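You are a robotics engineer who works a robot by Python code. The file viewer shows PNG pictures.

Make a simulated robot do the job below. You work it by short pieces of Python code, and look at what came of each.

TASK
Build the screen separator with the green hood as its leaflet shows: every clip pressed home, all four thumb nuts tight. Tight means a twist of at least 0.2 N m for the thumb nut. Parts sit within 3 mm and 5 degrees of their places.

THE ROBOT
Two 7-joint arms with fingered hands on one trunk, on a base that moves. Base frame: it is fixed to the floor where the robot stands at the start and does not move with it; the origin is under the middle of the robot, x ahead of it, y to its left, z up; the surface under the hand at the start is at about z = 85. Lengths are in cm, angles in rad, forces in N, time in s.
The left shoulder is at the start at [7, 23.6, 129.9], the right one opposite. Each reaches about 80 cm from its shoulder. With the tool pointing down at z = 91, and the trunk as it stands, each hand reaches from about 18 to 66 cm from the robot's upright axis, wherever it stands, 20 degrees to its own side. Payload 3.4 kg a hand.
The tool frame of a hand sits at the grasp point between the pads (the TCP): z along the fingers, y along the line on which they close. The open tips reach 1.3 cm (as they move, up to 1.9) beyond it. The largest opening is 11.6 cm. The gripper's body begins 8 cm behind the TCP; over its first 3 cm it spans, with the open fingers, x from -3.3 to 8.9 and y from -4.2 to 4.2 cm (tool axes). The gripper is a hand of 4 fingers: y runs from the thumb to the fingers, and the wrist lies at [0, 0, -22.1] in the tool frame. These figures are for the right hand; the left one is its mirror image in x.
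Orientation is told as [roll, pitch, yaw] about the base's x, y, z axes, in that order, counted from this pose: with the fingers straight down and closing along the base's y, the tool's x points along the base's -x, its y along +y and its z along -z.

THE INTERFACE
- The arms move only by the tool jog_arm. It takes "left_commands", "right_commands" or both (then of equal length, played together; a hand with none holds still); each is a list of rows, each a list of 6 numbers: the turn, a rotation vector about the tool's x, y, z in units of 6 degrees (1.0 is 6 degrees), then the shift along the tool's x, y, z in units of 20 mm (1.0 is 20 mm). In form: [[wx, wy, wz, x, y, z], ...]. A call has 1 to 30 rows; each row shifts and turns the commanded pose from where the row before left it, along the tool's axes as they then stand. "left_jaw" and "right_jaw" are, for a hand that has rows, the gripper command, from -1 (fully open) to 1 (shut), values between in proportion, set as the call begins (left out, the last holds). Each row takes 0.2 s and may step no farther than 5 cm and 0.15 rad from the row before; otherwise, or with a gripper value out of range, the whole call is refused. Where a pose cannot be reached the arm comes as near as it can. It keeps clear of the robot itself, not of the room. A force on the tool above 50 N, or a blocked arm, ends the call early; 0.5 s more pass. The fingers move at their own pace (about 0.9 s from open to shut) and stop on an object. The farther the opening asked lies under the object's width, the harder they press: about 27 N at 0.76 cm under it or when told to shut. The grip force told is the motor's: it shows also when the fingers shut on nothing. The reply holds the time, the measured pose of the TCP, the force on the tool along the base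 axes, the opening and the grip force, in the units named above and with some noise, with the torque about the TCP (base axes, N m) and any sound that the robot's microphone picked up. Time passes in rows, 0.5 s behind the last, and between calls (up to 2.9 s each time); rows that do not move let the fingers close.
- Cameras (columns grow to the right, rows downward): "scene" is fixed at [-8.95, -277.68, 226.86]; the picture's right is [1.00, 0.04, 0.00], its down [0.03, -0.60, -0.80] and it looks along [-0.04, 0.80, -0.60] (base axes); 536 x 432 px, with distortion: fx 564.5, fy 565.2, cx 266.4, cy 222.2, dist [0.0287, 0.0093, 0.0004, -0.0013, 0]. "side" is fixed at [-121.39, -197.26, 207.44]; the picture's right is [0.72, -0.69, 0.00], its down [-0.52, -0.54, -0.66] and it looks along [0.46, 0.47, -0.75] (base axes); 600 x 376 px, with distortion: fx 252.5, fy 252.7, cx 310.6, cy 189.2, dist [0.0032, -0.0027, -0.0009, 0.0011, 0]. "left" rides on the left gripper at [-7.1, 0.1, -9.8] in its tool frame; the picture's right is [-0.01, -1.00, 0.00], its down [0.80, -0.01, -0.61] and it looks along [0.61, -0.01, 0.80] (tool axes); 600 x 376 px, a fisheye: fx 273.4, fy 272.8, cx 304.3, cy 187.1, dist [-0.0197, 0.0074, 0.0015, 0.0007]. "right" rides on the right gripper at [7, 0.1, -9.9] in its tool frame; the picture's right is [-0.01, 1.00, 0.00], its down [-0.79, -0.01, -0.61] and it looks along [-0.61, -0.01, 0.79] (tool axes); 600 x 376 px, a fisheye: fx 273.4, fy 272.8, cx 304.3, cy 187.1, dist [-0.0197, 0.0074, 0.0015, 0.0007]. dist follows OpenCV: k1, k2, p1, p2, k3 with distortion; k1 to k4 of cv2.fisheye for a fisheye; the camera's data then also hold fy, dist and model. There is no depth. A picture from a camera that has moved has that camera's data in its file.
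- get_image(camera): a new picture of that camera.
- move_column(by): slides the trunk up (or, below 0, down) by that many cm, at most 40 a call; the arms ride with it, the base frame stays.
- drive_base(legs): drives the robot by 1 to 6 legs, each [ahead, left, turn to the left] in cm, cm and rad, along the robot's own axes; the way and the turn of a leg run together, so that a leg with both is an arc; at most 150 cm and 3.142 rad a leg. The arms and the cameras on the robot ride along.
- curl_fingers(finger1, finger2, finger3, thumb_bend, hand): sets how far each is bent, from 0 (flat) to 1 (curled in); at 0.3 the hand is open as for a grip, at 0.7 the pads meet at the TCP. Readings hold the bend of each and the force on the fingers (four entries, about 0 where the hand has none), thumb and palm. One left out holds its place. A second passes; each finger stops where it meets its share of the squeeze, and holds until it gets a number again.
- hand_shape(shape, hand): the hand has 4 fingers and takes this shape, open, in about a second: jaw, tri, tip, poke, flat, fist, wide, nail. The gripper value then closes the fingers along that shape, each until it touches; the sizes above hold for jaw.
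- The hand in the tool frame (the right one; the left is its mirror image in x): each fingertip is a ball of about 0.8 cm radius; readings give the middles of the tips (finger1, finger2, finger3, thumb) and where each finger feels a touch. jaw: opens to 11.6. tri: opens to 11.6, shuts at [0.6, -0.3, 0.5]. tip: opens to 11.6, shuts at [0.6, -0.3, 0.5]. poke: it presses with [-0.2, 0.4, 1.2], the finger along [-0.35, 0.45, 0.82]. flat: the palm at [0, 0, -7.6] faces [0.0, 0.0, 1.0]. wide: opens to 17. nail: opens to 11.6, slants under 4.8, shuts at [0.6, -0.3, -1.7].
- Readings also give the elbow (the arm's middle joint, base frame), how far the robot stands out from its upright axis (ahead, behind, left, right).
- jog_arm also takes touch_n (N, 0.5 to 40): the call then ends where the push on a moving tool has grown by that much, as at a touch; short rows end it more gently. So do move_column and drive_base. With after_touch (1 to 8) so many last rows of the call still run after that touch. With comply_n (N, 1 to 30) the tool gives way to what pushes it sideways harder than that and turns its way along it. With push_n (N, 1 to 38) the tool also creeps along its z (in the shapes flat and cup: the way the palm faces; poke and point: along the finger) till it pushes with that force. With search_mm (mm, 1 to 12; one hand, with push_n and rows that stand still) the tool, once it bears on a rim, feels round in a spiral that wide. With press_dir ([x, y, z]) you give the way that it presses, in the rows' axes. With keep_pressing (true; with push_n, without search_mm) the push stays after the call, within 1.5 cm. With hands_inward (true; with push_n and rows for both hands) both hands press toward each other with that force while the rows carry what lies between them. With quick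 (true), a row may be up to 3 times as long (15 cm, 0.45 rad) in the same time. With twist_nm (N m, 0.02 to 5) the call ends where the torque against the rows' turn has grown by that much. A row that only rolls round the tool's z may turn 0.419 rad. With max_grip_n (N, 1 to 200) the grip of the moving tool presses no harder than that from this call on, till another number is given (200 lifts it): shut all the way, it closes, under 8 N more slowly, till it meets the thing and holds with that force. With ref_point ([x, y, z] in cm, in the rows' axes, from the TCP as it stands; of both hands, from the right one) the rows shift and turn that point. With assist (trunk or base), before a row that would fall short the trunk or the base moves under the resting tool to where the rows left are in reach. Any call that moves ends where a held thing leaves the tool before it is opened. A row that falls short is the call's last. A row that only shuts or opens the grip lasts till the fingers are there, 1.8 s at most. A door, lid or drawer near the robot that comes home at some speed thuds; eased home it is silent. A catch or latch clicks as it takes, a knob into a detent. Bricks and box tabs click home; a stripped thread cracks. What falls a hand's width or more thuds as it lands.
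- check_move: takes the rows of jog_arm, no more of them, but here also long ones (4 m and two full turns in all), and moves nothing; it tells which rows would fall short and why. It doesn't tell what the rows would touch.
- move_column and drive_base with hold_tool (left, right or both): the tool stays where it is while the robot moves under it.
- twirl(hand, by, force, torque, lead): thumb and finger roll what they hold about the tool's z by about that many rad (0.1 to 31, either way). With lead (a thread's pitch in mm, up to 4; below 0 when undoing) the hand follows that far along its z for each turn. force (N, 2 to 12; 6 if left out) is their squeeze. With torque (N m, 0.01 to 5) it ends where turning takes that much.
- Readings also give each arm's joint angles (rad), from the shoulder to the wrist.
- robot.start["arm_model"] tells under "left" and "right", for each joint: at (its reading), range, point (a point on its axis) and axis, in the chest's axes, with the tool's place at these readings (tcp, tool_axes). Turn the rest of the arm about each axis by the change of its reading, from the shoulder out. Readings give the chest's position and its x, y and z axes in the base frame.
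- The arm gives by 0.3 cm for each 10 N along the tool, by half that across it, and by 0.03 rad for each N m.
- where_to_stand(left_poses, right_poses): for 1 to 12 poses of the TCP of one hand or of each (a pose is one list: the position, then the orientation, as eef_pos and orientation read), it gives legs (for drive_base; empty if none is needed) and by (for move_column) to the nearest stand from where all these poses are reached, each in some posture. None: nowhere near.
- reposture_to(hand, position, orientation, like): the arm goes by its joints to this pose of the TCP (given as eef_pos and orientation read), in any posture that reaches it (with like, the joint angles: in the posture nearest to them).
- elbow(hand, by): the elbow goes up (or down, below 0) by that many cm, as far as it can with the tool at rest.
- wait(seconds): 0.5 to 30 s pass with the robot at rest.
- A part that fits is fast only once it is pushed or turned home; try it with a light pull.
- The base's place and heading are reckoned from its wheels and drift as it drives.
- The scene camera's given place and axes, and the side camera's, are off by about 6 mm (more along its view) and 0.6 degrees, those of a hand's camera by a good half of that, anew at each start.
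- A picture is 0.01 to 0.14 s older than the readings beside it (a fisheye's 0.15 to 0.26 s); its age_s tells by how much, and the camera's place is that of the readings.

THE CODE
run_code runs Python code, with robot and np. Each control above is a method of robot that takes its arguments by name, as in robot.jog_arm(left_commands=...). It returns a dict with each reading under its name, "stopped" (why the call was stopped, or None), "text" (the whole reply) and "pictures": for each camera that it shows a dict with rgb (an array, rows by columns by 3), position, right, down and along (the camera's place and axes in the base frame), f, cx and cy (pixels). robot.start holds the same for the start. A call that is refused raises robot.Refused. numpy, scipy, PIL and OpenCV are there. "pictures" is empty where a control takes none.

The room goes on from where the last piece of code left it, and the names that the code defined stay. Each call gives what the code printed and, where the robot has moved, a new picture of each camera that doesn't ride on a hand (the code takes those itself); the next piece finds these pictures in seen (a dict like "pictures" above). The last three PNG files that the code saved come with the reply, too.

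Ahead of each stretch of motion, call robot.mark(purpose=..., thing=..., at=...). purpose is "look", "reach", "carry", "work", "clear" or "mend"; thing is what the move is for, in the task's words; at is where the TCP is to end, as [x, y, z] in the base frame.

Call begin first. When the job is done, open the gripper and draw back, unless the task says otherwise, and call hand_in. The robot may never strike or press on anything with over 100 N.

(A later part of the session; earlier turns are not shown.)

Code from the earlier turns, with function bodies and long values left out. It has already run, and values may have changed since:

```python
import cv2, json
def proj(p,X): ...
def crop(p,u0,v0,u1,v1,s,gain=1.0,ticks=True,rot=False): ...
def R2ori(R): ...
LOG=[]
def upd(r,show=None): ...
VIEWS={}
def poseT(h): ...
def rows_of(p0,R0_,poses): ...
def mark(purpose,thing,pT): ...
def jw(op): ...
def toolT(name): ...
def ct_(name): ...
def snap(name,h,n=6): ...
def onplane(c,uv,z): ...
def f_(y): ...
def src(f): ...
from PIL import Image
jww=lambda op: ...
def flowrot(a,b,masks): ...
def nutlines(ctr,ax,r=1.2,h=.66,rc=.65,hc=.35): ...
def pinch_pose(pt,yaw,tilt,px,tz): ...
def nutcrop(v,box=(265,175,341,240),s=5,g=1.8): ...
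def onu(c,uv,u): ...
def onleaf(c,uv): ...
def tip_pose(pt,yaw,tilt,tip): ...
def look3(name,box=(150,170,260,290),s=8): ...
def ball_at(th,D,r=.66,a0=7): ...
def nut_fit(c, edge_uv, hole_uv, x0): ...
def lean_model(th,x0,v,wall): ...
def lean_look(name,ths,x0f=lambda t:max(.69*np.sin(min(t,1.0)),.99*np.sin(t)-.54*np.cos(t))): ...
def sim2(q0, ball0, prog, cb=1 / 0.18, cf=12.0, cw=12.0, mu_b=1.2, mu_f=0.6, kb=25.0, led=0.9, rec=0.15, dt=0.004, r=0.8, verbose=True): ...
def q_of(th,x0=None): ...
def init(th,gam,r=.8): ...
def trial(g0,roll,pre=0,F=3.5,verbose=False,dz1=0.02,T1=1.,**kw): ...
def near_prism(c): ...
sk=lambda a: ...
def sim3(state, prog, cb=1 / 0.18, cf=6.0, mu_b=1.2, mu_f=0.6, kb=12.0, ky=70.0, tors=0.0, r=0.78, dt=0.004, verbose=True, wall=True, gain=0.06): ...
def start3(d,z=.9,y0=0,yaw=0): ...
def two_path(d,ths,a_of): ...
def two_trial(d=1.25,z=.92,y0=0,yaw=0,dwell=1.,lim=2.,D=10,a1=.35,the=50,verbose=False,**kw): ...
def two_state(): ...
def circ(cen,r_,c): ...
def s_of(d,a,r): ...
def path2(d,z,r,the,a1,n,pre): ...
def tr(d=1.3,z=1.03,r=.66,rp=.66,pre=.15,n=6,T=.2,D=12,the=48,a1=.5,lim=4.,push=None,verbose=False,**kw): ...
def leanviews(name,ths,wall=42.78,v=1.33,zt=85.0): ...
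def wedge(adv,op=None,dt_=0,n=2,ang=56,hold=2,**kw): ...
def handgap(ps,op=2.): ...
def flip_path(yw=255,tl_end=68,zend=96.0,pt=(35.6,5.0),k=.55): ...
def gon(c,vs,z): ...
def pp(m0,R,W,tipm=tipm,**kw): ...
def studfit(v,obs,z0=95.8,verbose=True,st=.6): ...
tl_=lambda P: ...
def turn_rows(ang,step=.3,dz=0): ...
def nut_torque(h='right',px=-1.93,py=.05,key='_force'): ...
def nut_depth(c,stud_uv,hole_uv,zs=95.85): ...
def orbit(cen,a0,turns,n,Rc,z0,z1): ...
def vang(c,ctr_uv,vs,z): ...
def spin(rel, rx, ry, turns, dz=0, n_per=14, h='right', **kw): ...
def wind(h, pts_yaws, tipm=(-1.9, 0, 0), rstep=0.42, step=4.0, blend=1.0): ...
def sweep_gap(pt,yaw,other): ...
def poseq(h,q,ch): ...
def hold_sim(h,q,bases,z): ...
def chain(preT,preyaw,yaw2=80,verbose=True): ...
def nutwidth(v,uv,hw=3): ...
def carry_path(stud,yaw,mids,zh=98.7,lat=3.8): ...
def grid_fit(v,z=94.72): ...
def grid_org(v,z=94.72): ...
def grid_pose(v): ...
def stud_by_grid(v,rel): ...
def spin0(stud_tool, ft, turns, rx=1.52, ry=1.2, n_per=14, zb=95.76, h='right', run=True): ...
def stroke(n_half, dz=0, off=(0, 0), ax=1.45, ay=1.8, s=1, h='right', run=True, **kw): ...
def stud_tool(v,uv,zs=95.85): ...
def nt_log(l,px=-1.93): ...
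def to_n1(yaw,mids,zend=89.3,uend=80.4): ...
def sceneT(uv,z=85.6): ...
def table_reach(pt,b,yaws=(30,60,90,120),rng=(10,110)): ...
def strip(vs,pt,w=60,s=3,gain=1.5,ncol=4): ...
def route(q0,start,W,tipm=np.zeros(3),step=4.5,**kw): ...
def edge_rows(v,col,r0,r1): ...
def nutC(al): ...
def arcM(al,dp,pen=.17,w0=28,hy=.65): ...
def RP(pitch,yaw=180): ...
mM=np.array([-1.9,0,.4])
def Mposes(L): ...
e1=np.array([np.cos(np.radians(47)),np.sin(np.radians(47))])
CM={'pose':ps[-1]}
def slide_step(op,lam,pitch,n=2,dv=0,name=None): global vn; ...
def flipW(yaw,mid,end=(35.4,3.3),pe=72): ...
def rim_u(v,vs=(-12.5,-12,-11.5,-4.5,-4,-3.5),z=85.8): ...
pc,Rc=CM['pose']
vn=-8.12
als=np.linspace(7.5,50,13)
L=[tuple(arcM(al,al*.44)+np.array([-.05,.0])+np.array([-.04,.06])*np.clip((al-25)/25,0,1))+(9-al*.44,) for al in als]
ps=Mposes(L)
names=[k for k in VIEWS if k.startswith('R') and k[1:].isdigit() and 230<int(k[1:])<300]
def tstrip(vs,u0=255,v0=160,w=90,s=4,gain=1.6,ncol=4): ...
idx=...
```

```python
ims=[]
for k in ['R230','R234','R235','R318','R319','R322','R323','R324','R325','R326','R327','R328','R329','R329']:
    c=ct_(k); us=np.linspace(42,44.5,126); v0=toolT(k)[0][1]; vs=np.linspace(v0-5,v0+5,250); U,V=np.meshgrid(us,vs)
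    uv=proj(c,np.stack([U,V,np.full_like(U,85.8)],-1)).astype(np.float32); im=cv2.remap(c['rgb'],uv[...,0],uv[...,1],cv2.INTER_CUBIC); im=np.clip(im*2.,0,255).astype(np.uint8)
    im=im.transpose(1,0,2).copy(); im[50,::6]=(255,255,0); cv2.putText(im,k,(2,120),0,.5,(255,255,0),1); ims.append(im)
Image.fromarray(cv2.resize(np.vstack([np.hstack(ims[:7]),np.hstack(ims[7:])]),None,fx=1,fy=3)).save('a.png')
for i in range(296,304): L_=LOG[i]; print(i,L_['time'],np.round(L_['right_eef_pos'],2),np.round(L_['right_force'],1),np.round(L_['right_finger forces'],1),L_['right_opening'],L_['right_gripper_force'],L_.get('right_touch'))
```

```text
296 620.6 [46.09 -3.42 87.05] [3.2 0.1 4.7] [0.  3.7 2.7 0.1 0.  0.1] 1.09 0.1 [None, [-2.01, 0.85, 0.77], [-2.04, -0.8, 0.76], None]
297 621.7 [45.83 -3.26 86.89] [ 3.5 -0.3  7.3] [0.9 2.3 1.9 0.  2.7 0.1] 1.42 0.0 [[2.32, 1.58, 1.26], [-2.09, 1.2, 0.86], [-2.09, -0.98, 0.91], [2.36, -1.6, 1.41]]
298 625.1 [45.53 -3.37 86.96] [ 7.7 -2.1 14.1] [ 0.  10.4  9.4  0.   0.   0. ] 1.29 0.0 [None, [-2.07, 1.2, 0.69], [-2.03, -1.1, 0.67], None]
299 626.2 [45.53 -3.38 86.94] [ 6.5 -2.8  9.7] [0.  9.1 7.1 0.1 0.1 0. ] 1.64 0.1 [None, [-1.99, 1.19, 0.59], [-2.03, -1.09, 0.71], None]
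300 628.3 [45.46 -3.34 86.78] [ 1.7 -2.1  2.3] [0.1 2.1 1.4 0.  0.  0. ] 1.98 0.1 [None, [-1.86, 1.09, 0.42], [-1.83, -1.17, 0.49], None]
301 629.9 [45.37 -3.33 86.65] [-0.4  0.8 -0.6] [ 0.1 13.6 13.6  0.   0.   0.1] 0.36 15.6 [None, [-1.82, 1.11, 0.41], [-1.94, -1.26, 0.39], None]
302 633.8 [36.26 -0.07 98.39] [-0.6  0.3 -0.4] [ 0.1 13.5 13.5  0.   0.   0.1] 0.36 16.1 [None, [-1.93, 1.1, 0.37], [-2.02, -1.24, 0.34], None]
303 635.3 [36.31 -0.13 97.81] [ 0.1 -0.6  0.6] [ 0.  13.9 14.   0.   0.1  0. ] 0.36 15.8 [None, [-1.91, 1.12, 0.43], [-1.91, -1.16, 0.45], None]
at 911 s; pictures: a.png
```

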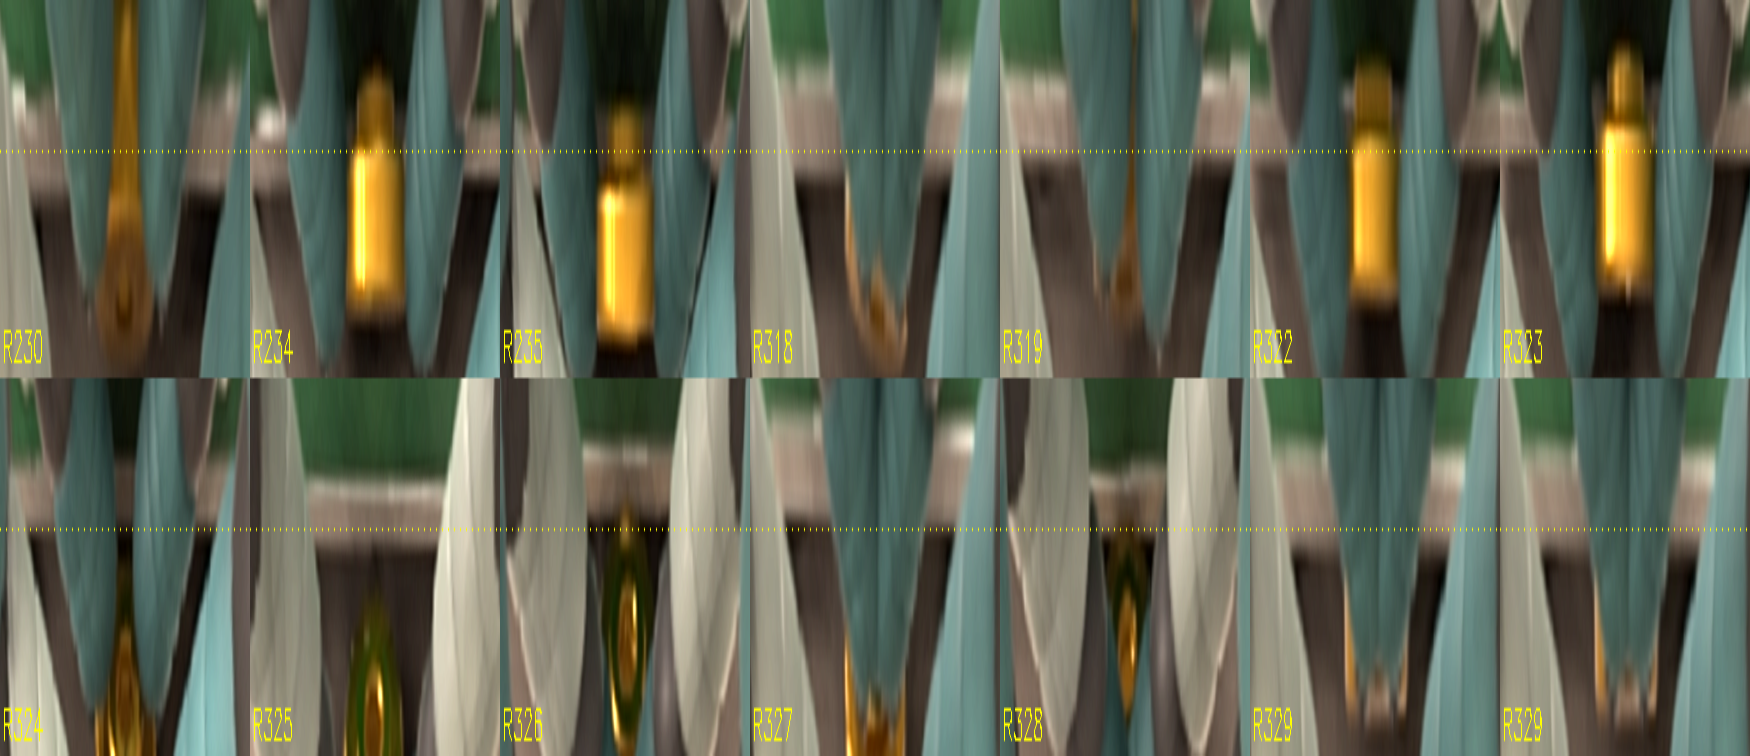

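```python
UW=43.0; MF=np.array([43.77,86.34])
mark('mend','thumb nut',np.array([43.85,vn,86.42])-RP(-2.5)@mM)
slide_step(.7,1.27,-11,name='R330'); print(LOG[-1].get('right_touch'))
Image.fromarray(tstrip(['R230','R319','R329','R330'])).save('a.png')
```

```text
right t 912.8 T [46.99 -8.28 87.62] rpyT [  -0.23  -10.94 -179.94] F [7.55 0.85 9.9 ] M [-0.05  0.21 -0.03] open 0.65 gf 0.0 ff [0.0, 13.0, 0.0, 0.0, 0.1, 0.0]
    q [ 0.95  0.96 -2.18  1.99 -2.38  0.77  0.45] sw 73 elbT [ 62.01 -26.89 130.71] {'leaf': (0.5, 'cam'), 'wallL': (45.2, 'knuckle'), 'wallB': (21.5, 'elbow'), 'stud': (4.2, 'tip')} chestT [ 20.06  -1.81 142.43] hd 34.9
     ['right_touch: [-, [-2.35, 0.37, 0.98], -, -]', "right joints allow a turn about the tool's z of: [2.793, -3.665]", 'stops so far: 1']
balls [[45.13, -8.79, 87.77], [45.04, -7.05, 87.45]] d 0.87 near [ 1.11 -1.14] touch [(1, [-0.64, 0.14, -0.67])]
lam 1.83 ax -0.10
[None, [-2.35, 0.37, 0.98], None, None]
at 913 s; pictures: scene, side, a.png
```

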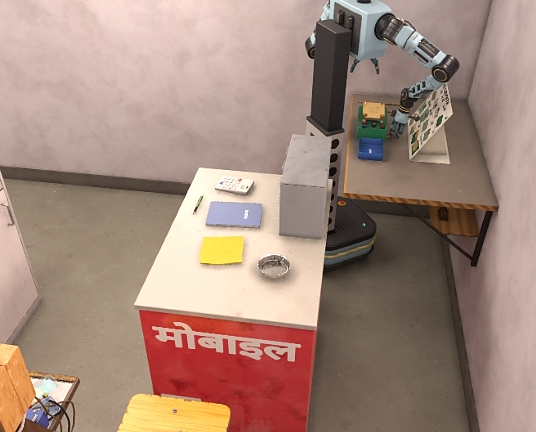

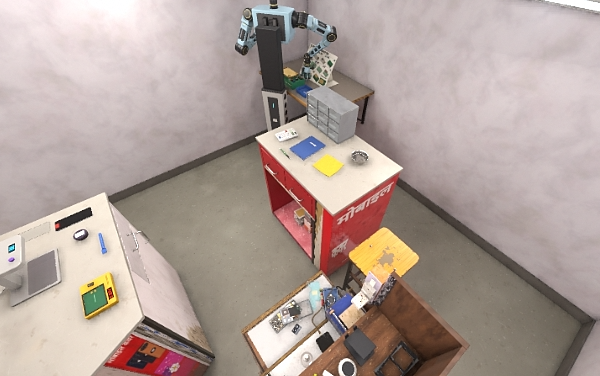

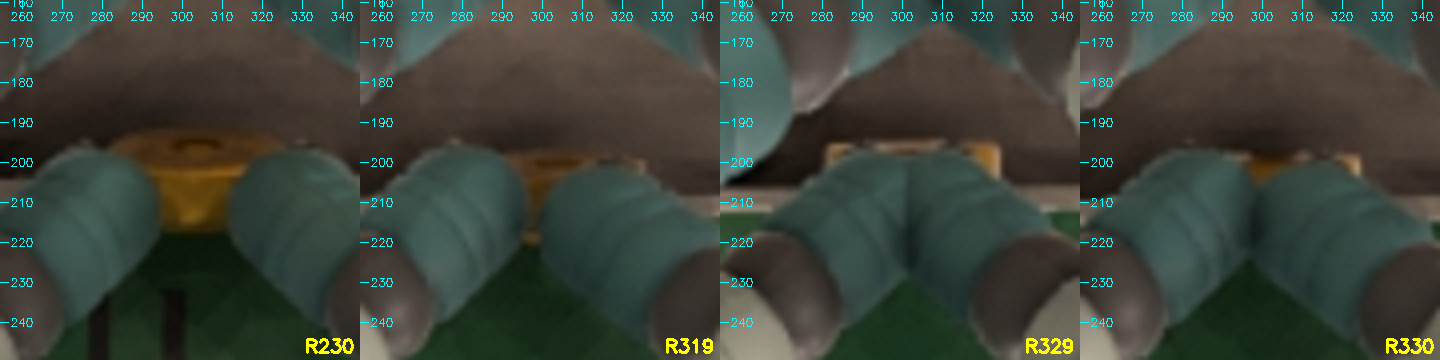

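```python
def slide2(op,L,name=None,**kw):
    # L: list of (lam,ax,dv,pitch)
    pc,Rc=CM['pose']; e2=np.array([-e1[1],e1[0]]); ps=[]
    for lam,ax,dv,pt in L:
        m=MF+lam*e1+ax*e2; ps.append((np.array([m[0],vn+dv,m[1]])-RP(pt)@mM,RP(pt)))
    a={} if op is None else dict(right_jaw=jw(op))
    r=upd(robot.jog_arm(right_commands=rows_of(pc,Rc,ps),**a,**kw),'right'); CM['pose']=ps[-1]
    if r.get('stopped'): CM['pose']=poseT('right')
    Mm=two_state(); print('lam %.2f ax %.2f'%((Mm[[0,2]]-MF)@e1,(Mm[[0,2]]-MF)@e2))
    if name: snap(name,'right')
slide2(None,[(1.33,0,-.2,-10.7),(1.33,0,-.4,-10.4),(1.3,0,-.35,-10.2),(1.22,0,-.1,-10)],name='R331')
Image.fromarray(tstrip(['R230','R319','R330','R331'])).save('a.png')
```

```text
right t 914.0 T [46.55 -8.35 87.32] rpyT [   0.06  -10.03 -179.94] F [-0.21  0.07  0.1 ] M [-0.01 -0.01  0.01] open 0.64 gf 0.1 ff [0.0, 0.0, 0.1, 0.1, 0.0, 0.0]
    q [ 0.93  0.95 -2.18  1.99 -2.43  0.79  0.49] sw 74 elbT [ 61.83 -26.84 130.54] {'leaf': (0.9, 'cam'), 'wallL': (45.4, 'knuckle'), 'wallB': (21.8, 'elbow'), 'stud': (3.8, 'tip')} chestT [ 19.91  -1.81 142.4 ] hd 34.9
     ["right joints allow a turn about the tool's z of: [2.793, -3.665]", 'stops so far: 1']
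balls [[44.51, -9.53, 87.2], [44.61, -7.12, 87.11]] d 1.21 near [ 1.11 -1.2 ] touch []
lam 1.14 ax -0.02
at 914 s; pictures: scene, side, a.png
```

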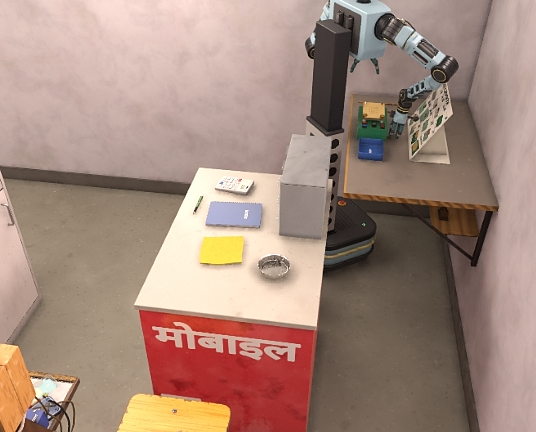

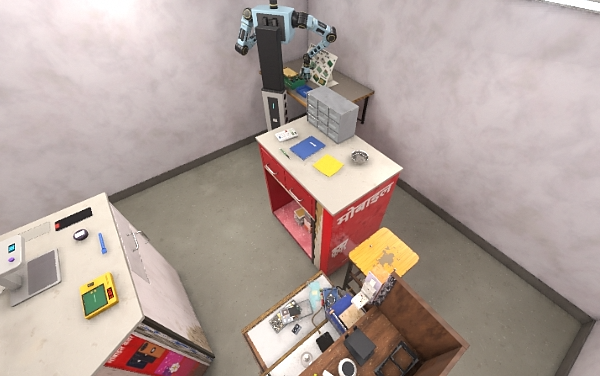

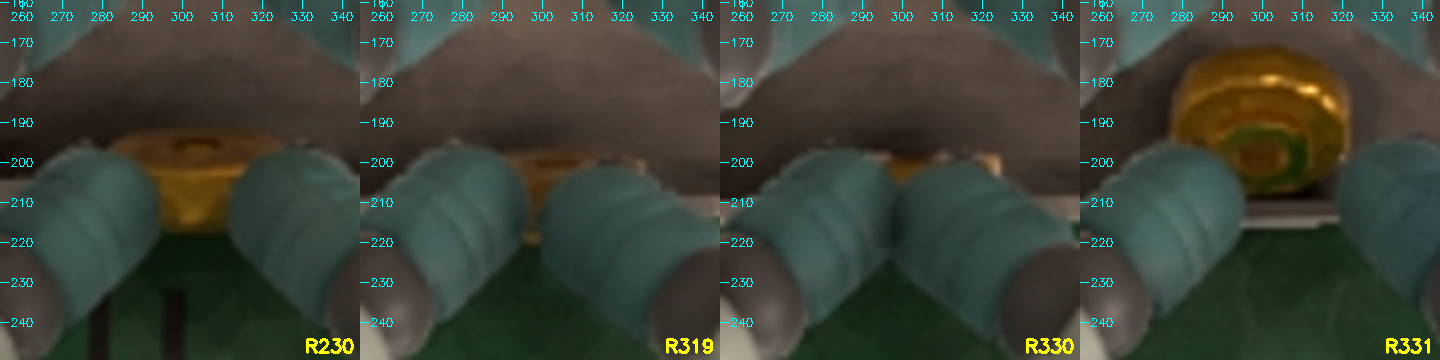

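```python
for i in range(236,298):
    L_=LOG[i]
    if L_.get('right_eef_pos') is None: continue
    tp=np.array(L_['right_fingertips']); print(i,L_['time'],np.round(L_['right_eef_pos'],1).tolist(),np.round(np.degrees(L_['right_orientation']),0).tolist() if 'right_orientation' in L_ else '',L_.get('right_shape'),'F',np.round(L_['right_force'],0).tolist(),'ff',np.round(L_['right_finger forces'][:5],0).tolist(),'tips',tp.round(1).tolist(),(L_.get('stopped') or '')[:30])
print([k for k in LOG[-1].keys()])
```

```text
pped in row 11 (right hand)
258 551.7 [46.3, -3.3, 88.6] [0.0, -2.0, 173.0] flat F [4.0, -0.0, 6.0] ff [0.0, 3.0, 3.0, 0.0, 0.0] tips [[1.8, 3.0, 1.5], [-1.9, 0.9, 1.4], [-1.9, -1.2, 1.4], [1.9, 1.9, 0.3]] 
259 554.8 [46.0, -3.1, 88.7] [0.0, -3.0, 173.0] flat F [4.0, 2.0, 2.0] ff [0.0, 2.0, 4.0, 0.0, 0.0] tips [[1.8, 3.0, 1.5], [-1.9, 1.1, 1.3], [-1.9, -1.2, 1.4], [1.9, 1.9, 0.3]] 
260 558.1 [45.8, -3.3, 88.9] [-0.0, -4.0, 174.0] flat F [4.0, 0.0, 4.0] ff [0.0, 6.0, 4.0, 0.0, 0.0] tips [[1.8, 3.0, 1.5], [-1.9, 1.0, 1.2], [-1.9, -1.2, 1.3], [1.9, 1.9, 0.3]] 
261 560.3 [45.5, -3.0, 88.9] [0.0, -7.0, 173.0] flat F [3.0, 1.0, 5.0] ff [0.0, 4.0, 5.0, 0.0, 0.0] tips [[1.8, 3.0, 1.5], [-1.9, 1.0, 1.2], [-1.9, -1.0, 1.3], [1.9, 1.9, 0.3]] 
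262 562.1 [45.2, -3.1, 88.8] [-0.0, -8.0, 173.0] flat F [1.0, -0.0, -1.0] ff [0.0, 1.0, 0.0, 0.0, 0.0] tips [[2.0, 2.9, 1.5], [-1.9, 1.3, 1.4], [-1.9, -1.0, 1.3], [1.8, 2.0, 0.1]] 
263 563.4 [48.5, -3.3, 89.1] [0.0, 5.0, 174.0] flat F [-1.0, 1.0, -0.0] ff [0.0, 0.0, 0.0, 0.0, 0.0] tips [[2.0, 2.9, 1.5], [-1.9, 1.0, 1.3], [-2.0, -1.0, 1.2], [1.8, 2.0, 0.1]] 
264 564.3 [48.5, -3.3, 89.1] [0.0, 5.0, 174.0] jaw F [-1.0, 0.0, 0.0] ff [0.0, 0.0, 0.0, 0.0, 0.0] tips [[2.0, 6.2, 0.7], [-1.9, 6.1, 0.7], [-1.9, -6.4, 0.5], [2.0, -6.3, 0.6]] 
265 565.8 [47.8, -9.8, 86.8] [-0.0, 9.0, 174.0] jaw F [-1.0, 1.0, 0.0] ff [0.0, 0.0, 0.0, 0.0, 0.0] tips [[1.9, 6.6, 0.5], [-1.8, 6.6, 0.5], [-1.9, -6.5, 0.5], [1.9, -6.6, 0.4]] 
266 567.6 [47.8, -9.8, 86.6] [-0.0, 9.0, 174.0] jaw F [-1.0, 0.0, 0.0] ff [0.0, 1.0, 0.0, 0.0, 0.0] tips [[1.9, 6.6, 0.5], [-1.8, 6.6, 0.5], [-1.9, -6.6, 0.4], [1.9, -6.6, 0.4]] stopped in row 5 (right hand):
267 569.9 [46.5, -9.7, 86.4] [-0.0, 9.0, 173.0] jaw F [2.0, -1.0, 1.0] ff [0.0, 1.0, 2.0, 0.0, 0.0] tips [[1.9, 6.6, 0.5], [-1.8, 6.6, 0.5], [-1.9, -6.7, 0.5], [1.9, -6.6, 0.4]] stopped in row 9 (right hand):
268 574.1 [45.9, -9.6, 87.8] [0.0, -6.0, 173.0] jaw F [1.0, 1.0, 1.0] ff [0.0, 0.0, 2.0, 0.0, 0.0] tips [[1.9, 6.6, 0.5], [-1.8, 6.6, 0.5], [-1.9, -6.6, 0.4], [1.9, -6.6, 0.4]] 
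269 577.8 [45.0, -9.4, 88.2] [-1.0, -15.0, 173.0] jaw F [1.0, 1.0, 2.0] ff [0.0, 0.0, 3.0, 0.0, 0.0] tips [[1.9, 6.6, 0.5], [-1.8, 6.6, 0.5], [-1.9, -6.6, 0.4], [1.9, -6.6, 0.4]] 
270 580.6 [44.6, -9.4, 88.3] [0.0, -20.0, 173.0] jaw F [-0.0, 0.0, 1.0] ff [0.0, 0.0, 1.0, 0.0, 0.0] tips [[1.9, 6.6, 0.5], [-1.8, 6.6, 0.5], [-1.9, -6.6, 0.5], [1.9, -6.6, 0.4]] 
271 582.3 [44.5, -9.4, 87.6] [0.0, -20.0, 174.0] jaw F [1.0, -0.0, 1.0] ff [0.0, 0.0, 0.0, 0.0, 0.0] tips [[1.9, 6.6, 0.5], [-1.9, 6.6, 0.4], [-1.9, -6.6, 0.5], [1.9, -6.6, 0.4]] 
272 583.8 [46.2, -2.9, 88.4] [0.0, 2.0, 173.0] jaw F [-0.0, -0.0, 0.0] ff [0.0, 0.0, 0.0, 0.0, 0.0] tips [[1.9, 6.6, 0.5], [-1.9, 6.6, 0.4], [-1.9, -6.6, 0.5], [1.9, -6.6, 0.4]] 
273 585.2 [46.1, -3.0, 87.1] [-0.0, 2.0, 172.0] jaw F [1.0, 1.0, 0.0] ff [0.0, 0.0, 0.0, 0.0, 0.0] tips [[1.9, 6.6, 0.5], [-1.9, 6.6, 0.4], [-1.9, -6.6, 0.5], [1.9, -6.6, 0.4]] 
274 586.0 [45.8, -3.3, 87.0] [-0.0, 2.0, 167.0] jaw F [0.0, 0.0, 0.0] ff [0.0, 1.0, 0.0, 0.0, 0.0] tips [[1.9, 6.6, 0.5], [-1.8, 6.6, 0.5], [-1.9, -6.6, 0.5], [1.9, -6.6, 0.4]] 
275 586.9 [46.0, -3.3, 87.2] [-0.0, 2.0, 167.0] flat F [-0.0, 1.0, 4.0] ff [0.0, 5.0, 4.0, 0.0, 0.0] tips [[1.9, 3.0, 1.5], [-2.0, 1.8, 1.4], [-1.8, -1.8, 1.4], [2.0, 2.0, 0.4]] 
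276 587.9 [46.1, -3.4, 87.3] [0.0, 2.0, 167.0] flat F [-0.0, -1.0, 6.0] ff [0.0, 9.0, 9.0, 0.0, 0.0] tips [[1.9, 3.1, 1.5], [-1.9, 1.7, 1.5], [-1.8, -1.8, 1.4], [1.8, 2.0, 0.2]] 
277 589.7 [46.2, -3.4, 88.0] [0.0, 2.0, 167.0] flat F [-0.0, -0.0, 4.0] ff [0.0, 3.0, 1.0, 0.0, 0.0] tips [[1.9, 3.1, 1.5], [-1.9, 0.8, 1.3], [-1.9, -0.9, 1.3], [1.8, 2.0, 0.2]] 
278 591.0 [48.3, -3.4, 88.6] [-0.0, 8.0, 174.0] flat F [0.0, -1.0, -0.0] ff [0.0, 0.0, 0.0, 0.0, 0.0] tips [[1.9, 3.1, 1.5], [-1.9, 1.2, 1.4], [-1.9, -1.1, 1.3], [1.8, 2.0, 0.2]] 
279 591.9 [48.3, -3.4, 88.6] [-0.0, 8.0, 174.0] jaw F [-1.0, -0.0, 0.0] ff [0.0, 0.0, 0.0, 0.0, 0.0] tips [[1.9, 6.1, 0.8], [-1.9, 6.1, 0.7], [-1.8, -6.3, 0.6], [1.9, -6.4, 0.7]] 
280 593.5 [47.5, -9.9, 87.0] [-0.0, 14.0, 174.0] jaw F [-0.0, 1.0, 1.0] ff [0.0, 0.0, 0.0, 0.0, 0.0] tips [[1.8, 6.6, 0.5], [-1.9, 6.6, 0.5], [-2.0, -6.6, 0.5], [1.9, -6.7, 0.5]] 
281 594.5 [47.6, -10.0, 86.6] [-0.0, 14.0, 174.0] jaw F [1.0, -0.0, 1.0] ff [0.0, 1.0, 1.0, 0.0, 0.0] tips [[1.8, 6.6, 0.5], [-1.9, 6.6, 0.5], [-2.0, -6.6, 0.5], [1.9, -6.7, 0.5]] 
282 596.7 [46.5, -9.9, 86.6] [-0.0, 14.0, 173.0] jaw F [2.0, -0.0, 2.0] ff [0.0, 1.0, 2.0, 0.0, 0.0] tips [[1.8, 6.6, 0.5], [-2.0, 6.6, 0.3], [-2.0, -6.7, 0.4], [1.9, -6.7, 0.5]] stopped in row 8 (right hand):
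283 600.1 [45.9, -9.7, 87.3] [-0.0, -14.0, 173.0] jaw F [3.0, -0.0, 1.0] ff [0.0, 0.0, 2.0, 0.0, 0.0] tips [[1.8, 6.6, 0.5], [-1.8, 6.6, 0.5], [-1.9, -6.6, 0.5], [1.9, -6.7, 0.5]] 
284 601.8 [45.6, -9.6, 87.6] [0.0, -19.0, 173.0] jaw F [2.0, -0.0, 2.0] ff [0.0, 0.0, 2.0, 0.0, 0.0] tips [[1.8, 6.6, 0.5], [-1.8, 6.6, 0.5], [-1.9, -6.6, 0.5], [1.9, -6.7, 0.5]] 
285 604.3 [47.6, -10.0, 87.5] [-0.0, 6.0, 174.0] jaw F [-0.0, 0.0, 1.0] ff [0.0, 0.0, 0.0, 0.0, 0.0] tips [[1.8, 6.6, 0.5], [-1.8, 6.6, 0.5], [-1.9, -6.6, 0.5], [1.9, -6.7, 0.5]] 
286 606.0 [47.5, -3.5, 86.8] [0.0, 8.0, 173.0] jaw F [0.0, -0.0, 0.0] ff [0.0, 0.0, 0.0, 0.0, 0.0] tips [[1.9, 1.6, 0.5], [-1.9, 1.6, 0.5], [-1.9, -1.7, 0.5], [1.9, -1.5, 0.5]] 
287 607.5 [47.3, -3.6, 86.8] [0.0, 8.0, 173.0] jaw F [-1.0, 1.0, 3.0] ff [0.0, 0.0, 2.0, 0.0, 0.0] tips [[1.9, 1.2, 0.5], [-1.9, 1.3, 0.4], [-2.0, -1.2, 0.5], [1.9, -1.2, 0.6]] stopped in row 5 (right hand):
288 609.5 [46.7, -3.4, 86.8] [0.0, 8.0, 173.0] jaw F [-1.0, 0.0, 2.0] ff [0.0, 0.0, 1.0, 0.0, 0.0] tips [[1.9, 1.2, 0.5], [-1.9, 1.3, 0.4], [-2.0, -1.4, 0.6], [1.9, -1.2, 0.6]] stopped in row 7 (right hand):
289 610.3 [47.2, -3.4, 86.8] [0.0, 9.0, 173.0] jaw F [1.0, 0.0, 0.0] ff [0.0, 0.0, 0.0, 0.0, 0.0] tips [[1.9, 0.7, 0.4], [-2.0, 0.7, 0.3], [-1.9, -0.7, 0.3], [2.0, -0.5, 0.4]] 
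290 612.8 [46.8, -3.4, 87.4] [0.0, -11.0, 173.0] jaw F [3.0, -0.0, 2.0] ff [0.0, 0.0, 0.0, 0.0, 0.0] tips [[1.9, 0.7, 0.4], [-1.9, 0.7, 0.3], [-1.9, -0.6, 0.4], [2.0, -0.5, 0.4]] 
291 613.9 [46.4, -3.3, 87.6] [0.0, -15.0, 173.0] jaw F [-0.0, -1.0, 0.0] ff [0.0, 0.0, 0.0, 0.0, 0.0] tips [[1.9, 0.7, 0.4], [-1.9, 0.7, 0.3], [-1.9, -0.6, 0.4], [2.0, -0.5, 0.4]] 
292 616.1 [46.4, -3.3, 87.5] [0.0, -15.0, 173.0] jaw F [1.0, -0.0, 1.0] ff [0.0, 0.0, 0.0, 0.0, 0.0] tips [[1.9, 0.8, 0.3], [-1.8, 0.7, 0.4], [-1.9, -0.7, 0.4], [2.0, -0.5, 0.4]] stopped in row 8 (right hand):
293 617.0 [46.4, -3.5, 87.5] [0.0, -15.0, 173.0] jaw F [5.0, -2.0, 7.0] ff [0.0, 6.0, 3.0, 0.0, 0.0] tips [[1.9, 0.8, 0.3], [-1.8, 0.7, 0.4], [-1.9, -0.7, 0.4], [2.0, -0.5, 0.4]] 
294 618.1 [46.1, -3.3, 87.2] [0.0, -15.0, 173.0] jaw F [1.0, -1.0, 2.0] ff [0.0, 2.0, 0.0, 0.0, 0.0] tips [[1.8, 1.1, 0.3], [-1.9, 1.1, 0.6], [-1.9, -1.2, 0.5], [2.0, -1.1, 0.5]] 
295 619.9 [46.0, -3.3, 87.4] [0.0, -15.0, 173.0] jaw F [4.0, -1.0, 6.0] ff [0.0, 6.0, 3.0, 0.0, 0.0] tips [[1.8, 1.1, 0.3], [-1.9, 1.3, 0.5], [-1.9, -1.2, 0.5], [2.0, -1.1, 0.5]] 
296 620.6 [46.1, -3.4, 87.0] [0.0, -15.0, 173.0] jaw F [3.0, 0.0, 5.0] ff [0.0, 4.0, 3.0, 0.0, 0.0] tips [[1.9, 1.3, 0.4], [-1.9, 1.2, 0.4], [-1.9, -1.2, 0.4], [1.9, -1.3, 0.5]] 
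297 621.7 [45.8, -3.3, 86.9] [0.0, -15.0, 173.0] jaw F [4.0, -0.0, 7.0] ff [1.0, 2.0, 2.0, 0.0, 3.0] tips [[1.9, 1.4, 0.4], [-1.9, 1.7, 0.5], [-1.9, -1.5, 0.5], [1.8, -1.4, 0.4]] 
['stopped', 'text', 'time', 'left_eef_pos', 'left_orientation', 'left_force', 'left_moment', 'left_opening', 'left_gripper_force', 'left_shape', 'left_bend', 'left_finger forces', 'left_fingertips', 'left_joint angles', 'left_elbow', 'right_eef_pos', 'right_orientation', 'right_force', 'right_moment', 'right_opening', 'right_gripper_force', 'right_shape', 'right_bend', 'right_finger forces', 'right_fingertips', 'right_joint angles', 'right_elbow', "right joints allow a turn about the tool's z of", 'trunk travel left (down, up)', 'robot x, y, heading', 'stands out', 'chest position', 'chest axes', 'stops so far']
at 914 s; pictures: none, as the robot has not moved
```

```python
vs=[k for k in ['R%d'%i for i in range(196,230)] if k in VIEWS]
Image.fromarray(tstrip(vs[:18],u0=235,v0=130,w=140,s=2,ncol=6)).save('a.png')
Image.fromarray(tstrip(vs[18:],u0=235,v0=130,w=140,s=2,ncol=6)).save('b.png')
for k in vs:
    P,R=toolT(k); print(k,P.round(1),np.degrees(R2ori(R)).round(0))
```

```text
R196 [48.6  0.8 87.3] [  0.   5. 163.]
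R197 [50.6  1.4 88.6] [  -0.    4. -180.]
R198 [50.7  1.4 87.3] [  -0.    4. -180.]
R199 [47.4  1.4 87.3] [  -0.    2. -180.]
R200 [46.7  1.3 88.7] [   0.   -2. -180.]
R201 [46.4  1.4 88.6] [   0.   -3. -180.]
R202 [46.2  1.4 88.9] [  -0.   -4. -180.]
R203 [45.8  1.5 89. ] [   0.   -7. -180.]
R204 [45.6  1.5 88.8] [  -0.   -8. -180.]
R205 [48.8  1.6 89.2] [   0.    5. -180.]
R206 [48.9 -4.9 86.6] [  -0.    9. -180.]
R207 [47.6 -5.  86.5] [  -0.    9. -180.]
R208 [46.9 -4.9 87.8] [   0.   -6. -180.]
R209 [46.1 -4.9 88.2] [  -1.  -15. -180.]
R210 [45.7 -4.9 88.3] [   0.  -20. -180.]
R211 [45.6 -4.9 87.7] [   0.  -20. -180.]
R212 [46.5  1.8 88.4] [   0.    2. -180.]
R213 [46.5  1.7 87.1] [ -0.   2. 179.]
R214 [46.3  1.3 87.3] [ -0.   2. 174.]
R215 [46.6  1.2 88. ] [  0.   2. 173.]
R216 [48.6  1.5 88.7] [  -0.    8. -180.]
R217 [48.8 -5.1 86.7] [  -0.   14. -180.]
R218 [47.  -5.  87.2] [ -0. -14. 180.]
R219 [46.8 -5.  87.6] [  0. -19. 180.]
R220 [46.8 -5.  87.6] [  0. -19. 180.]
R221 [48.7 -5.  87.5] [  -0.    6. -180.]
R222 [47.9  1.3 86.8] [   0.    8. -180.]
R223 [47.7  1.3 86.8] [   0.    8. -180.]
R224 [47.1  1.3 86.8] [   0.    8. -180.]
R225 [47.2  1.4 87.4] [ -0. -11. 180.]
R226 [46.8  1.3 87.5] [  0. -15. 180.]
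R227 [46.8  1.3 87.5] [  0. -15. 180.]
R228 [46.5  1.3 87.3] [  0. -15. 180.]
R229 [46.4  1.3 87.3] [  0. -15. 180.]
at 914 s; pictures: a.png, b.png
```

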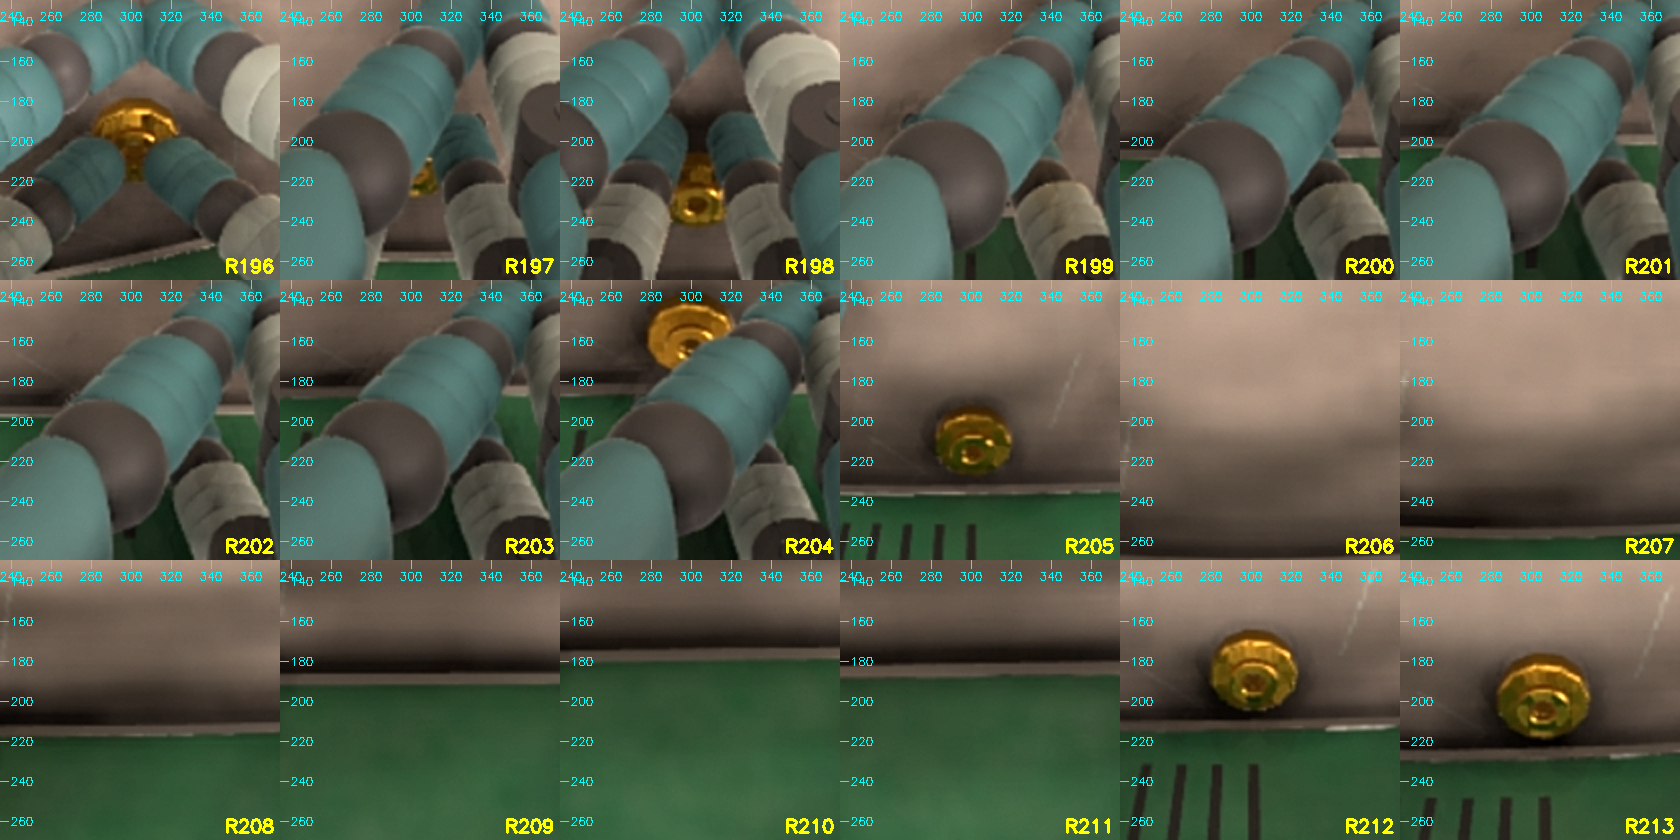

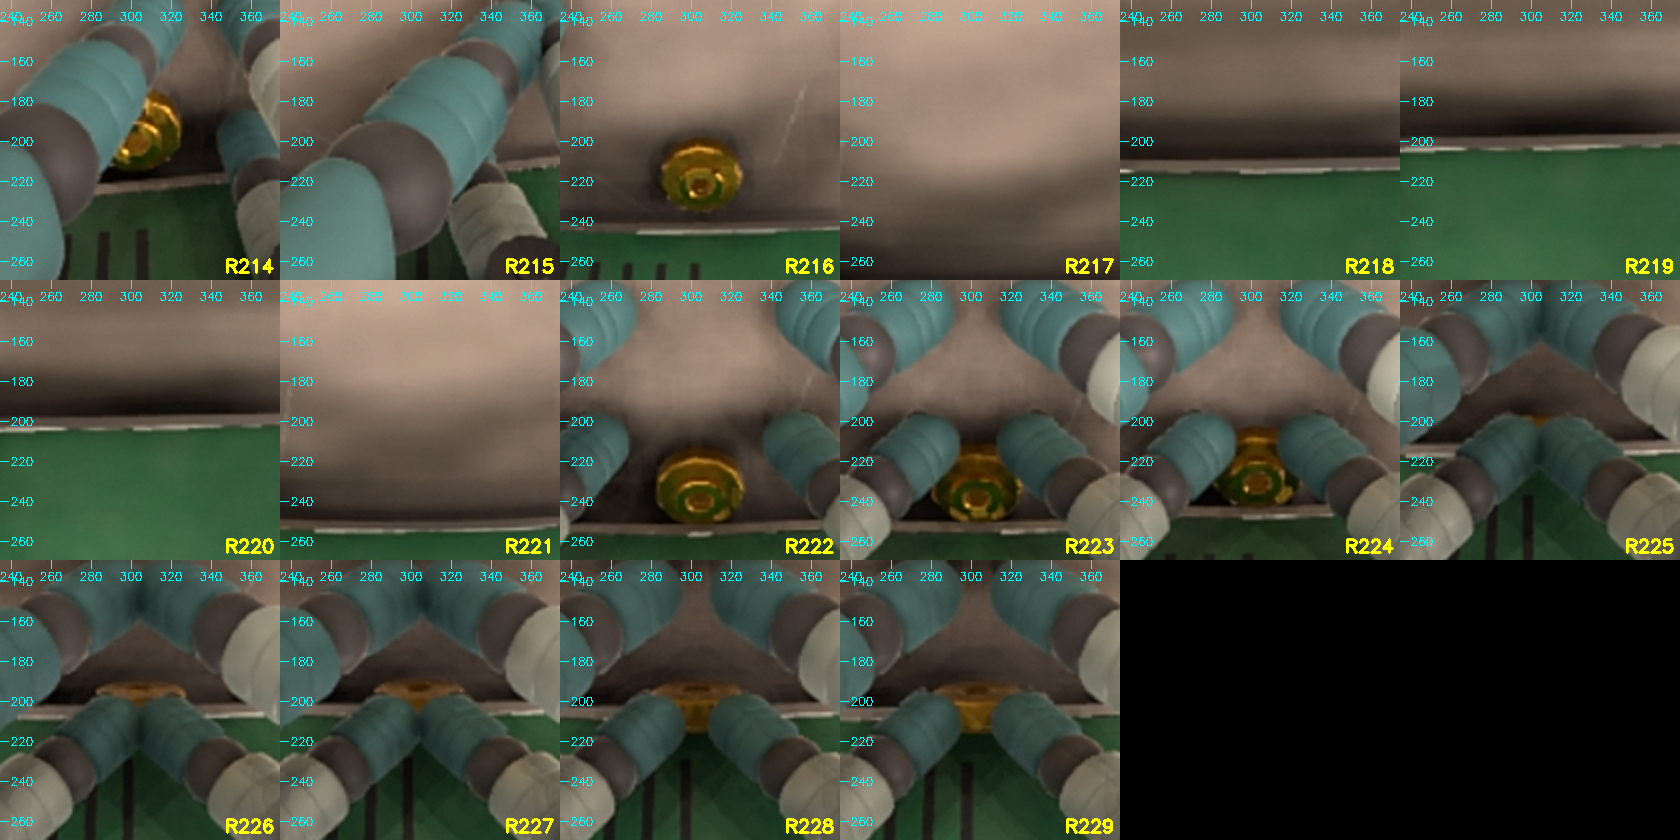

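```python
for i in range(286,302):
    L_=LOG[i]; tp=np.array(L_['right_fingertips']); print(i,L_['time'],L_['right_opening'],L_['right_gripper_force'],np.round(L_['right_bend'],3),np.round(L_['right_force'],1),tp[[1,2],1].round(2),L_.get('right_touch'))
for k in ['R%d'%i for i in range(222,236)]:
    P,R=toolT(k); print(k,(P+R@mM).round(2),np.degrees(R2ori(R))[1].round(1))
c=ct_('R331'); print('nut',onplane(c,(299.6,198.5),86.0))
```

```text
286 606.0 1.39 1.3 [0.64 0.65 0.64 0.65] [ 0.3 -0.1  0.3] [ 1.65 -1.66] None
287 607.5 0.82 0.2 [0.67 0.67 0.67 0.68] [-1.1  0.9  2.8] [ 1.26 -1.15] [None, None, [-2.24, -1.31, 1.37], None]
288 609.5 0.85 0.1 [0.67 0.67 0.66 0.68] [-1.   0.3  2. ] [ 1.26 -1.42] [None, None, [-2.38, -1.42, 1.31], None]
289 610.3 0.02 8.0 [0.7  0.7  0.71 0.7 ] [0.6 0.1 0.1] [ 0.74 -0.68] None
290 612.8 0.02 5.0 [0.71 0.71 0.71 0.7 ] [ 3.2 -0.3  1.7] [ 0.68 -0.57] None
291 613.9 0.02 4.9 [0.71 0.71 0.71 0.7 ] [-0.5 -0.8  0.3] [ 0.68 -0.57] None
292 616.1 0.02 2.0 [0.7  0.7  0.71 0.7 ] [ 0.8 -0.2  0.6] [ 0.73 -0.68] None
293 617.0 0.02 1.8 [0.7  0.7  0.71 0.7 ] [ 4.8 -1.8  6.6] [ 0.73 -0.68] [None, [-2.28, 0.81, 1.25], [-2.25, -0.55, 1.14], None]
294 618.1 0.62 0.0 [0.68 0.68 0.67 0.68] [ 1.1 -1.4  2.5] [ 1.06 -1.16] [None, [-2.03, 0.73, 0.9], [-2.1, -0.68, 1.07], None]
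295 619.9 0.57 0.0 [0.68 0.67 0.67 0.68] [ 3.6 -1.2  5.5] [ 1.29 -1.16] [None, [-2.0, 0.68, 0.87], [-2.03, -0.76, 0.92], None]
296 620.6 1.09 0.1 [0.67 0.68 0.67 0.67] [3.2 0.1 4.7] [ 1.18 -1.21] [None, [-2.01, 0.85, 0.77], [-2.04, -0.8, 0.76], None]
297 621.7 1.42 0.0 [0.66 0.64 0.65 0.65] [ 3.5 -0.3  7.3] [ 1.72 -1.47] [[2.32, 1.58, 1.26], [-2.09, 1.2, 0.86], [-2.09, -0.98, 0.91], [2.36, -1.6, 1.41]]
298 625.1 1.29 0.0 [0.65 0.64 0.64 0.66] [ 7.7 -2.1 14.1] [ 1.72 -1.5 ] [None, [-2.07, 1.2, 0.69], [-2.03, -1.1, 0.67], None]
299 626.2 1.64 0.1 [0.64 0.64 0.64 0.65] [ 6.5 -2.8  9.7] [ 1.62 -1.53] [None, [-1.99, 1.19, 0.59], [-2.03, -1.09, 0.71], None]
300 628.3 1.98 0.1 [0.63 0.63 0.63 0.63] [ 1.7 -2.1  2.3] [ 1.8  -1.84] [None, [-1.86, 1.09, 0.42], [-1.83, -1.17, 0.49], None]
301 629.9 0.36 15.6 [0.71 0.64 0.64 0.7 ] [-0.4  0.8 -0.6] [ 1.72 -1.68] [None, [-1.82, 1.11, 0.41], [-1.94, -1.26, 0.39], None]
R222 [46.07  1.33 86.16] 8.1
R223 [45.87  1.3  86.09] 8.0
R224 [45.27  1.32 86.11] 8.1
R225 [45.22  1.38 87.41] -11.2
R226 [44.88  1.35 87.65] -15.1
R227 [44.85  1.31 87.59] -15.0
R228 [44.52  1.28 87.38] -15.0
R229 [44.48  1.33 87.41] -15.1
R230 [44.42  1.23 87.17] -15.0
R231 [44.26  1.36 86.97] -14.9
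R232 [44.03  1.23 86.77] -2.7
R233 [44.07  1.18 86.72] -1.6
R234 [43.88  1.26 86.47] -1.5
R235 [43.83  1.25 86.25] -1.4
nut [44.34 -8.17 86.  ]
at 914 s; pictures: none, as the robot has not moved
```

```python
pc,Rc=CM['pose']; vn=-8.12
L=[(45.2,87.45,-8),(45.9,87.35,-3),(46.3,86.85,2),(46.3,86.3,7),(46.15,86.08,9),(45.9,86.06,9),(45.7,86.06,9),(45.55,86.07,9),(45.45,86.11,8.3),(45.42,86.19,7.3)]
ps=Mposes(L); mark('mend','thumb nut',ps[-1][0])
r=upd(robot.jog_arm(right_commands=rows_of(pc,Rc,ps),right_jaw=1.,max_grip_n=4),'right'); CM['pose']=ps[-1]
two_state(); p=snap('R332','right')
Image.fromarray(tstrip(['R224','R317','R328','R332'],v0=190)).save('a.png')
```

```text
right t 916.4 T [47.48 -8.29 86.85] rpyT [   0.      7.73 -179.77] F [3.96 0.6  0.6 ] M [ 0.   -0.01 -0.01] open 0.0 gf 4.0 ff [0.0, 0.0, 0.0, 0.0, 0.0, 0.1]
    q [ 1.07  0.67 -2.5   2.03 -2.85  1.02  1.12] sw 75 elbT [ 63.35 -19.62 129.84] {'leaf': (4.3, 'cam'), 'wallL': (45.3, 'knuckle'), 'wallB': (20.2, 'elbow'), 'stud': (2.3, 'hand')} chestT [ 20.09  -1.83 142.58] hd 34.9
     ["right joints allow a turn about the tool's z of: [2.094, -4.189]", 'stops so far: 1']
balls [[45.65, -8.72, 86.32], [45.64, -7.83, 86.19]] d 0.44 near [ 0.5  -0.59] touch []
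at 916 s; pictures: scene, side, a.png
```

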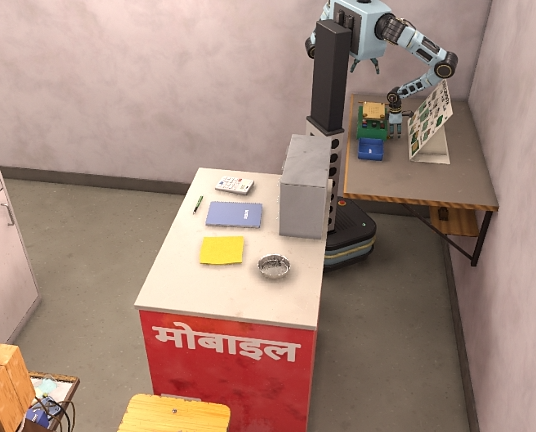

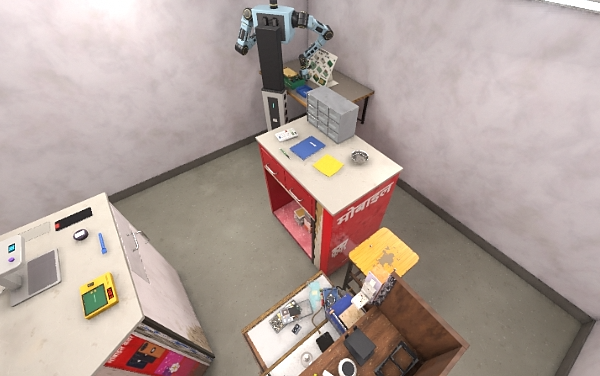

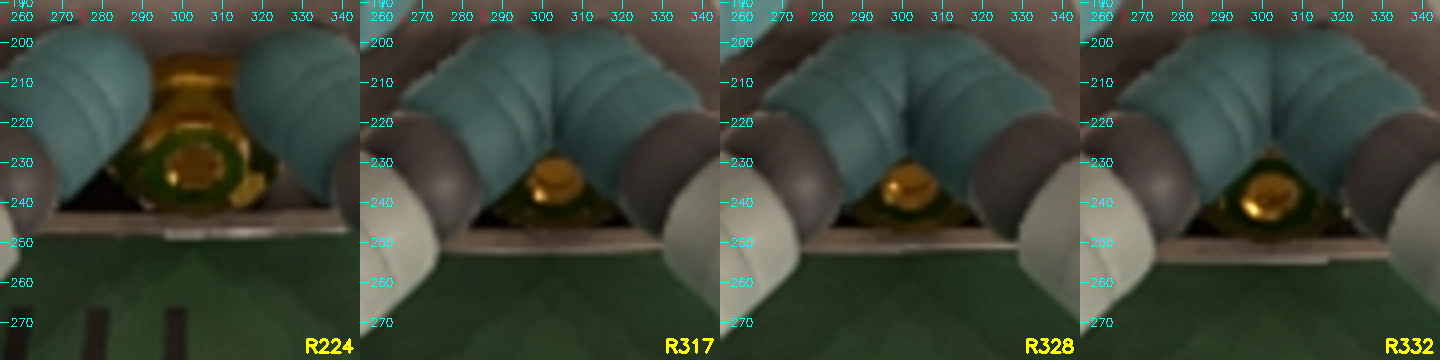

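```python
pc,Rc=CM['pose']; vn=-8.1
L=[(45.5,86.08,9),(45.5,86.05,9),(45.45,86.05,9),(45.35,86.06,9),(45.29,86.11,8.3),(45.27,86.19,7.3)]
ps=Mposes(L); mark('mend','thumb nut',ps[-1][0])
r=upd(robot.jog_arm(right_commands=rows_of(pc,Rc,ps),right_jaw=.99,max_grip_n=14),'right'); CM['pose']=ps[-1]
two_state(); p=snap('R333','right')
Image.fromarray(tstrip(['R224','R317','R332','R333'],v0=190)).save('a.png')
```

```text
right t 917.9 T [47.3  -8.19 86.83] rpyT [   0.06    7.73 -179.77] F [ 5.88 -0.27  2.2 ] M [-0.02  0.01  0.  ] open 0.0 gf 14.2 ff [0.0, 0.0, 0.1, 0.0, 0.0, 0.0]
    q [ 1.07  0.67 -2.5   2.04 -2.84  1.02  1.12] sw 75 elbT [ 63.46 -19.57 129.65] {'leaf': (4.3, 'cam'), 'wallL': (45.3, 'knuckle'), 'wallB': (20.2, 'elbow'), 'stud': (2.3, 'hand')} chestT [ 20.13  -1.8  142.55] hd 34.9
     ["right joints allow a turn about the tool's z of: [2.094, -4.189]", 'stops so far: 1']
balls [[45.49, -8.56, 86.22], [45.49, -7.78, 86.17]] d 0.39 near [ 0.37 -0.3 ] touch []
at 918 s; pictures: scene, side, a.png
```

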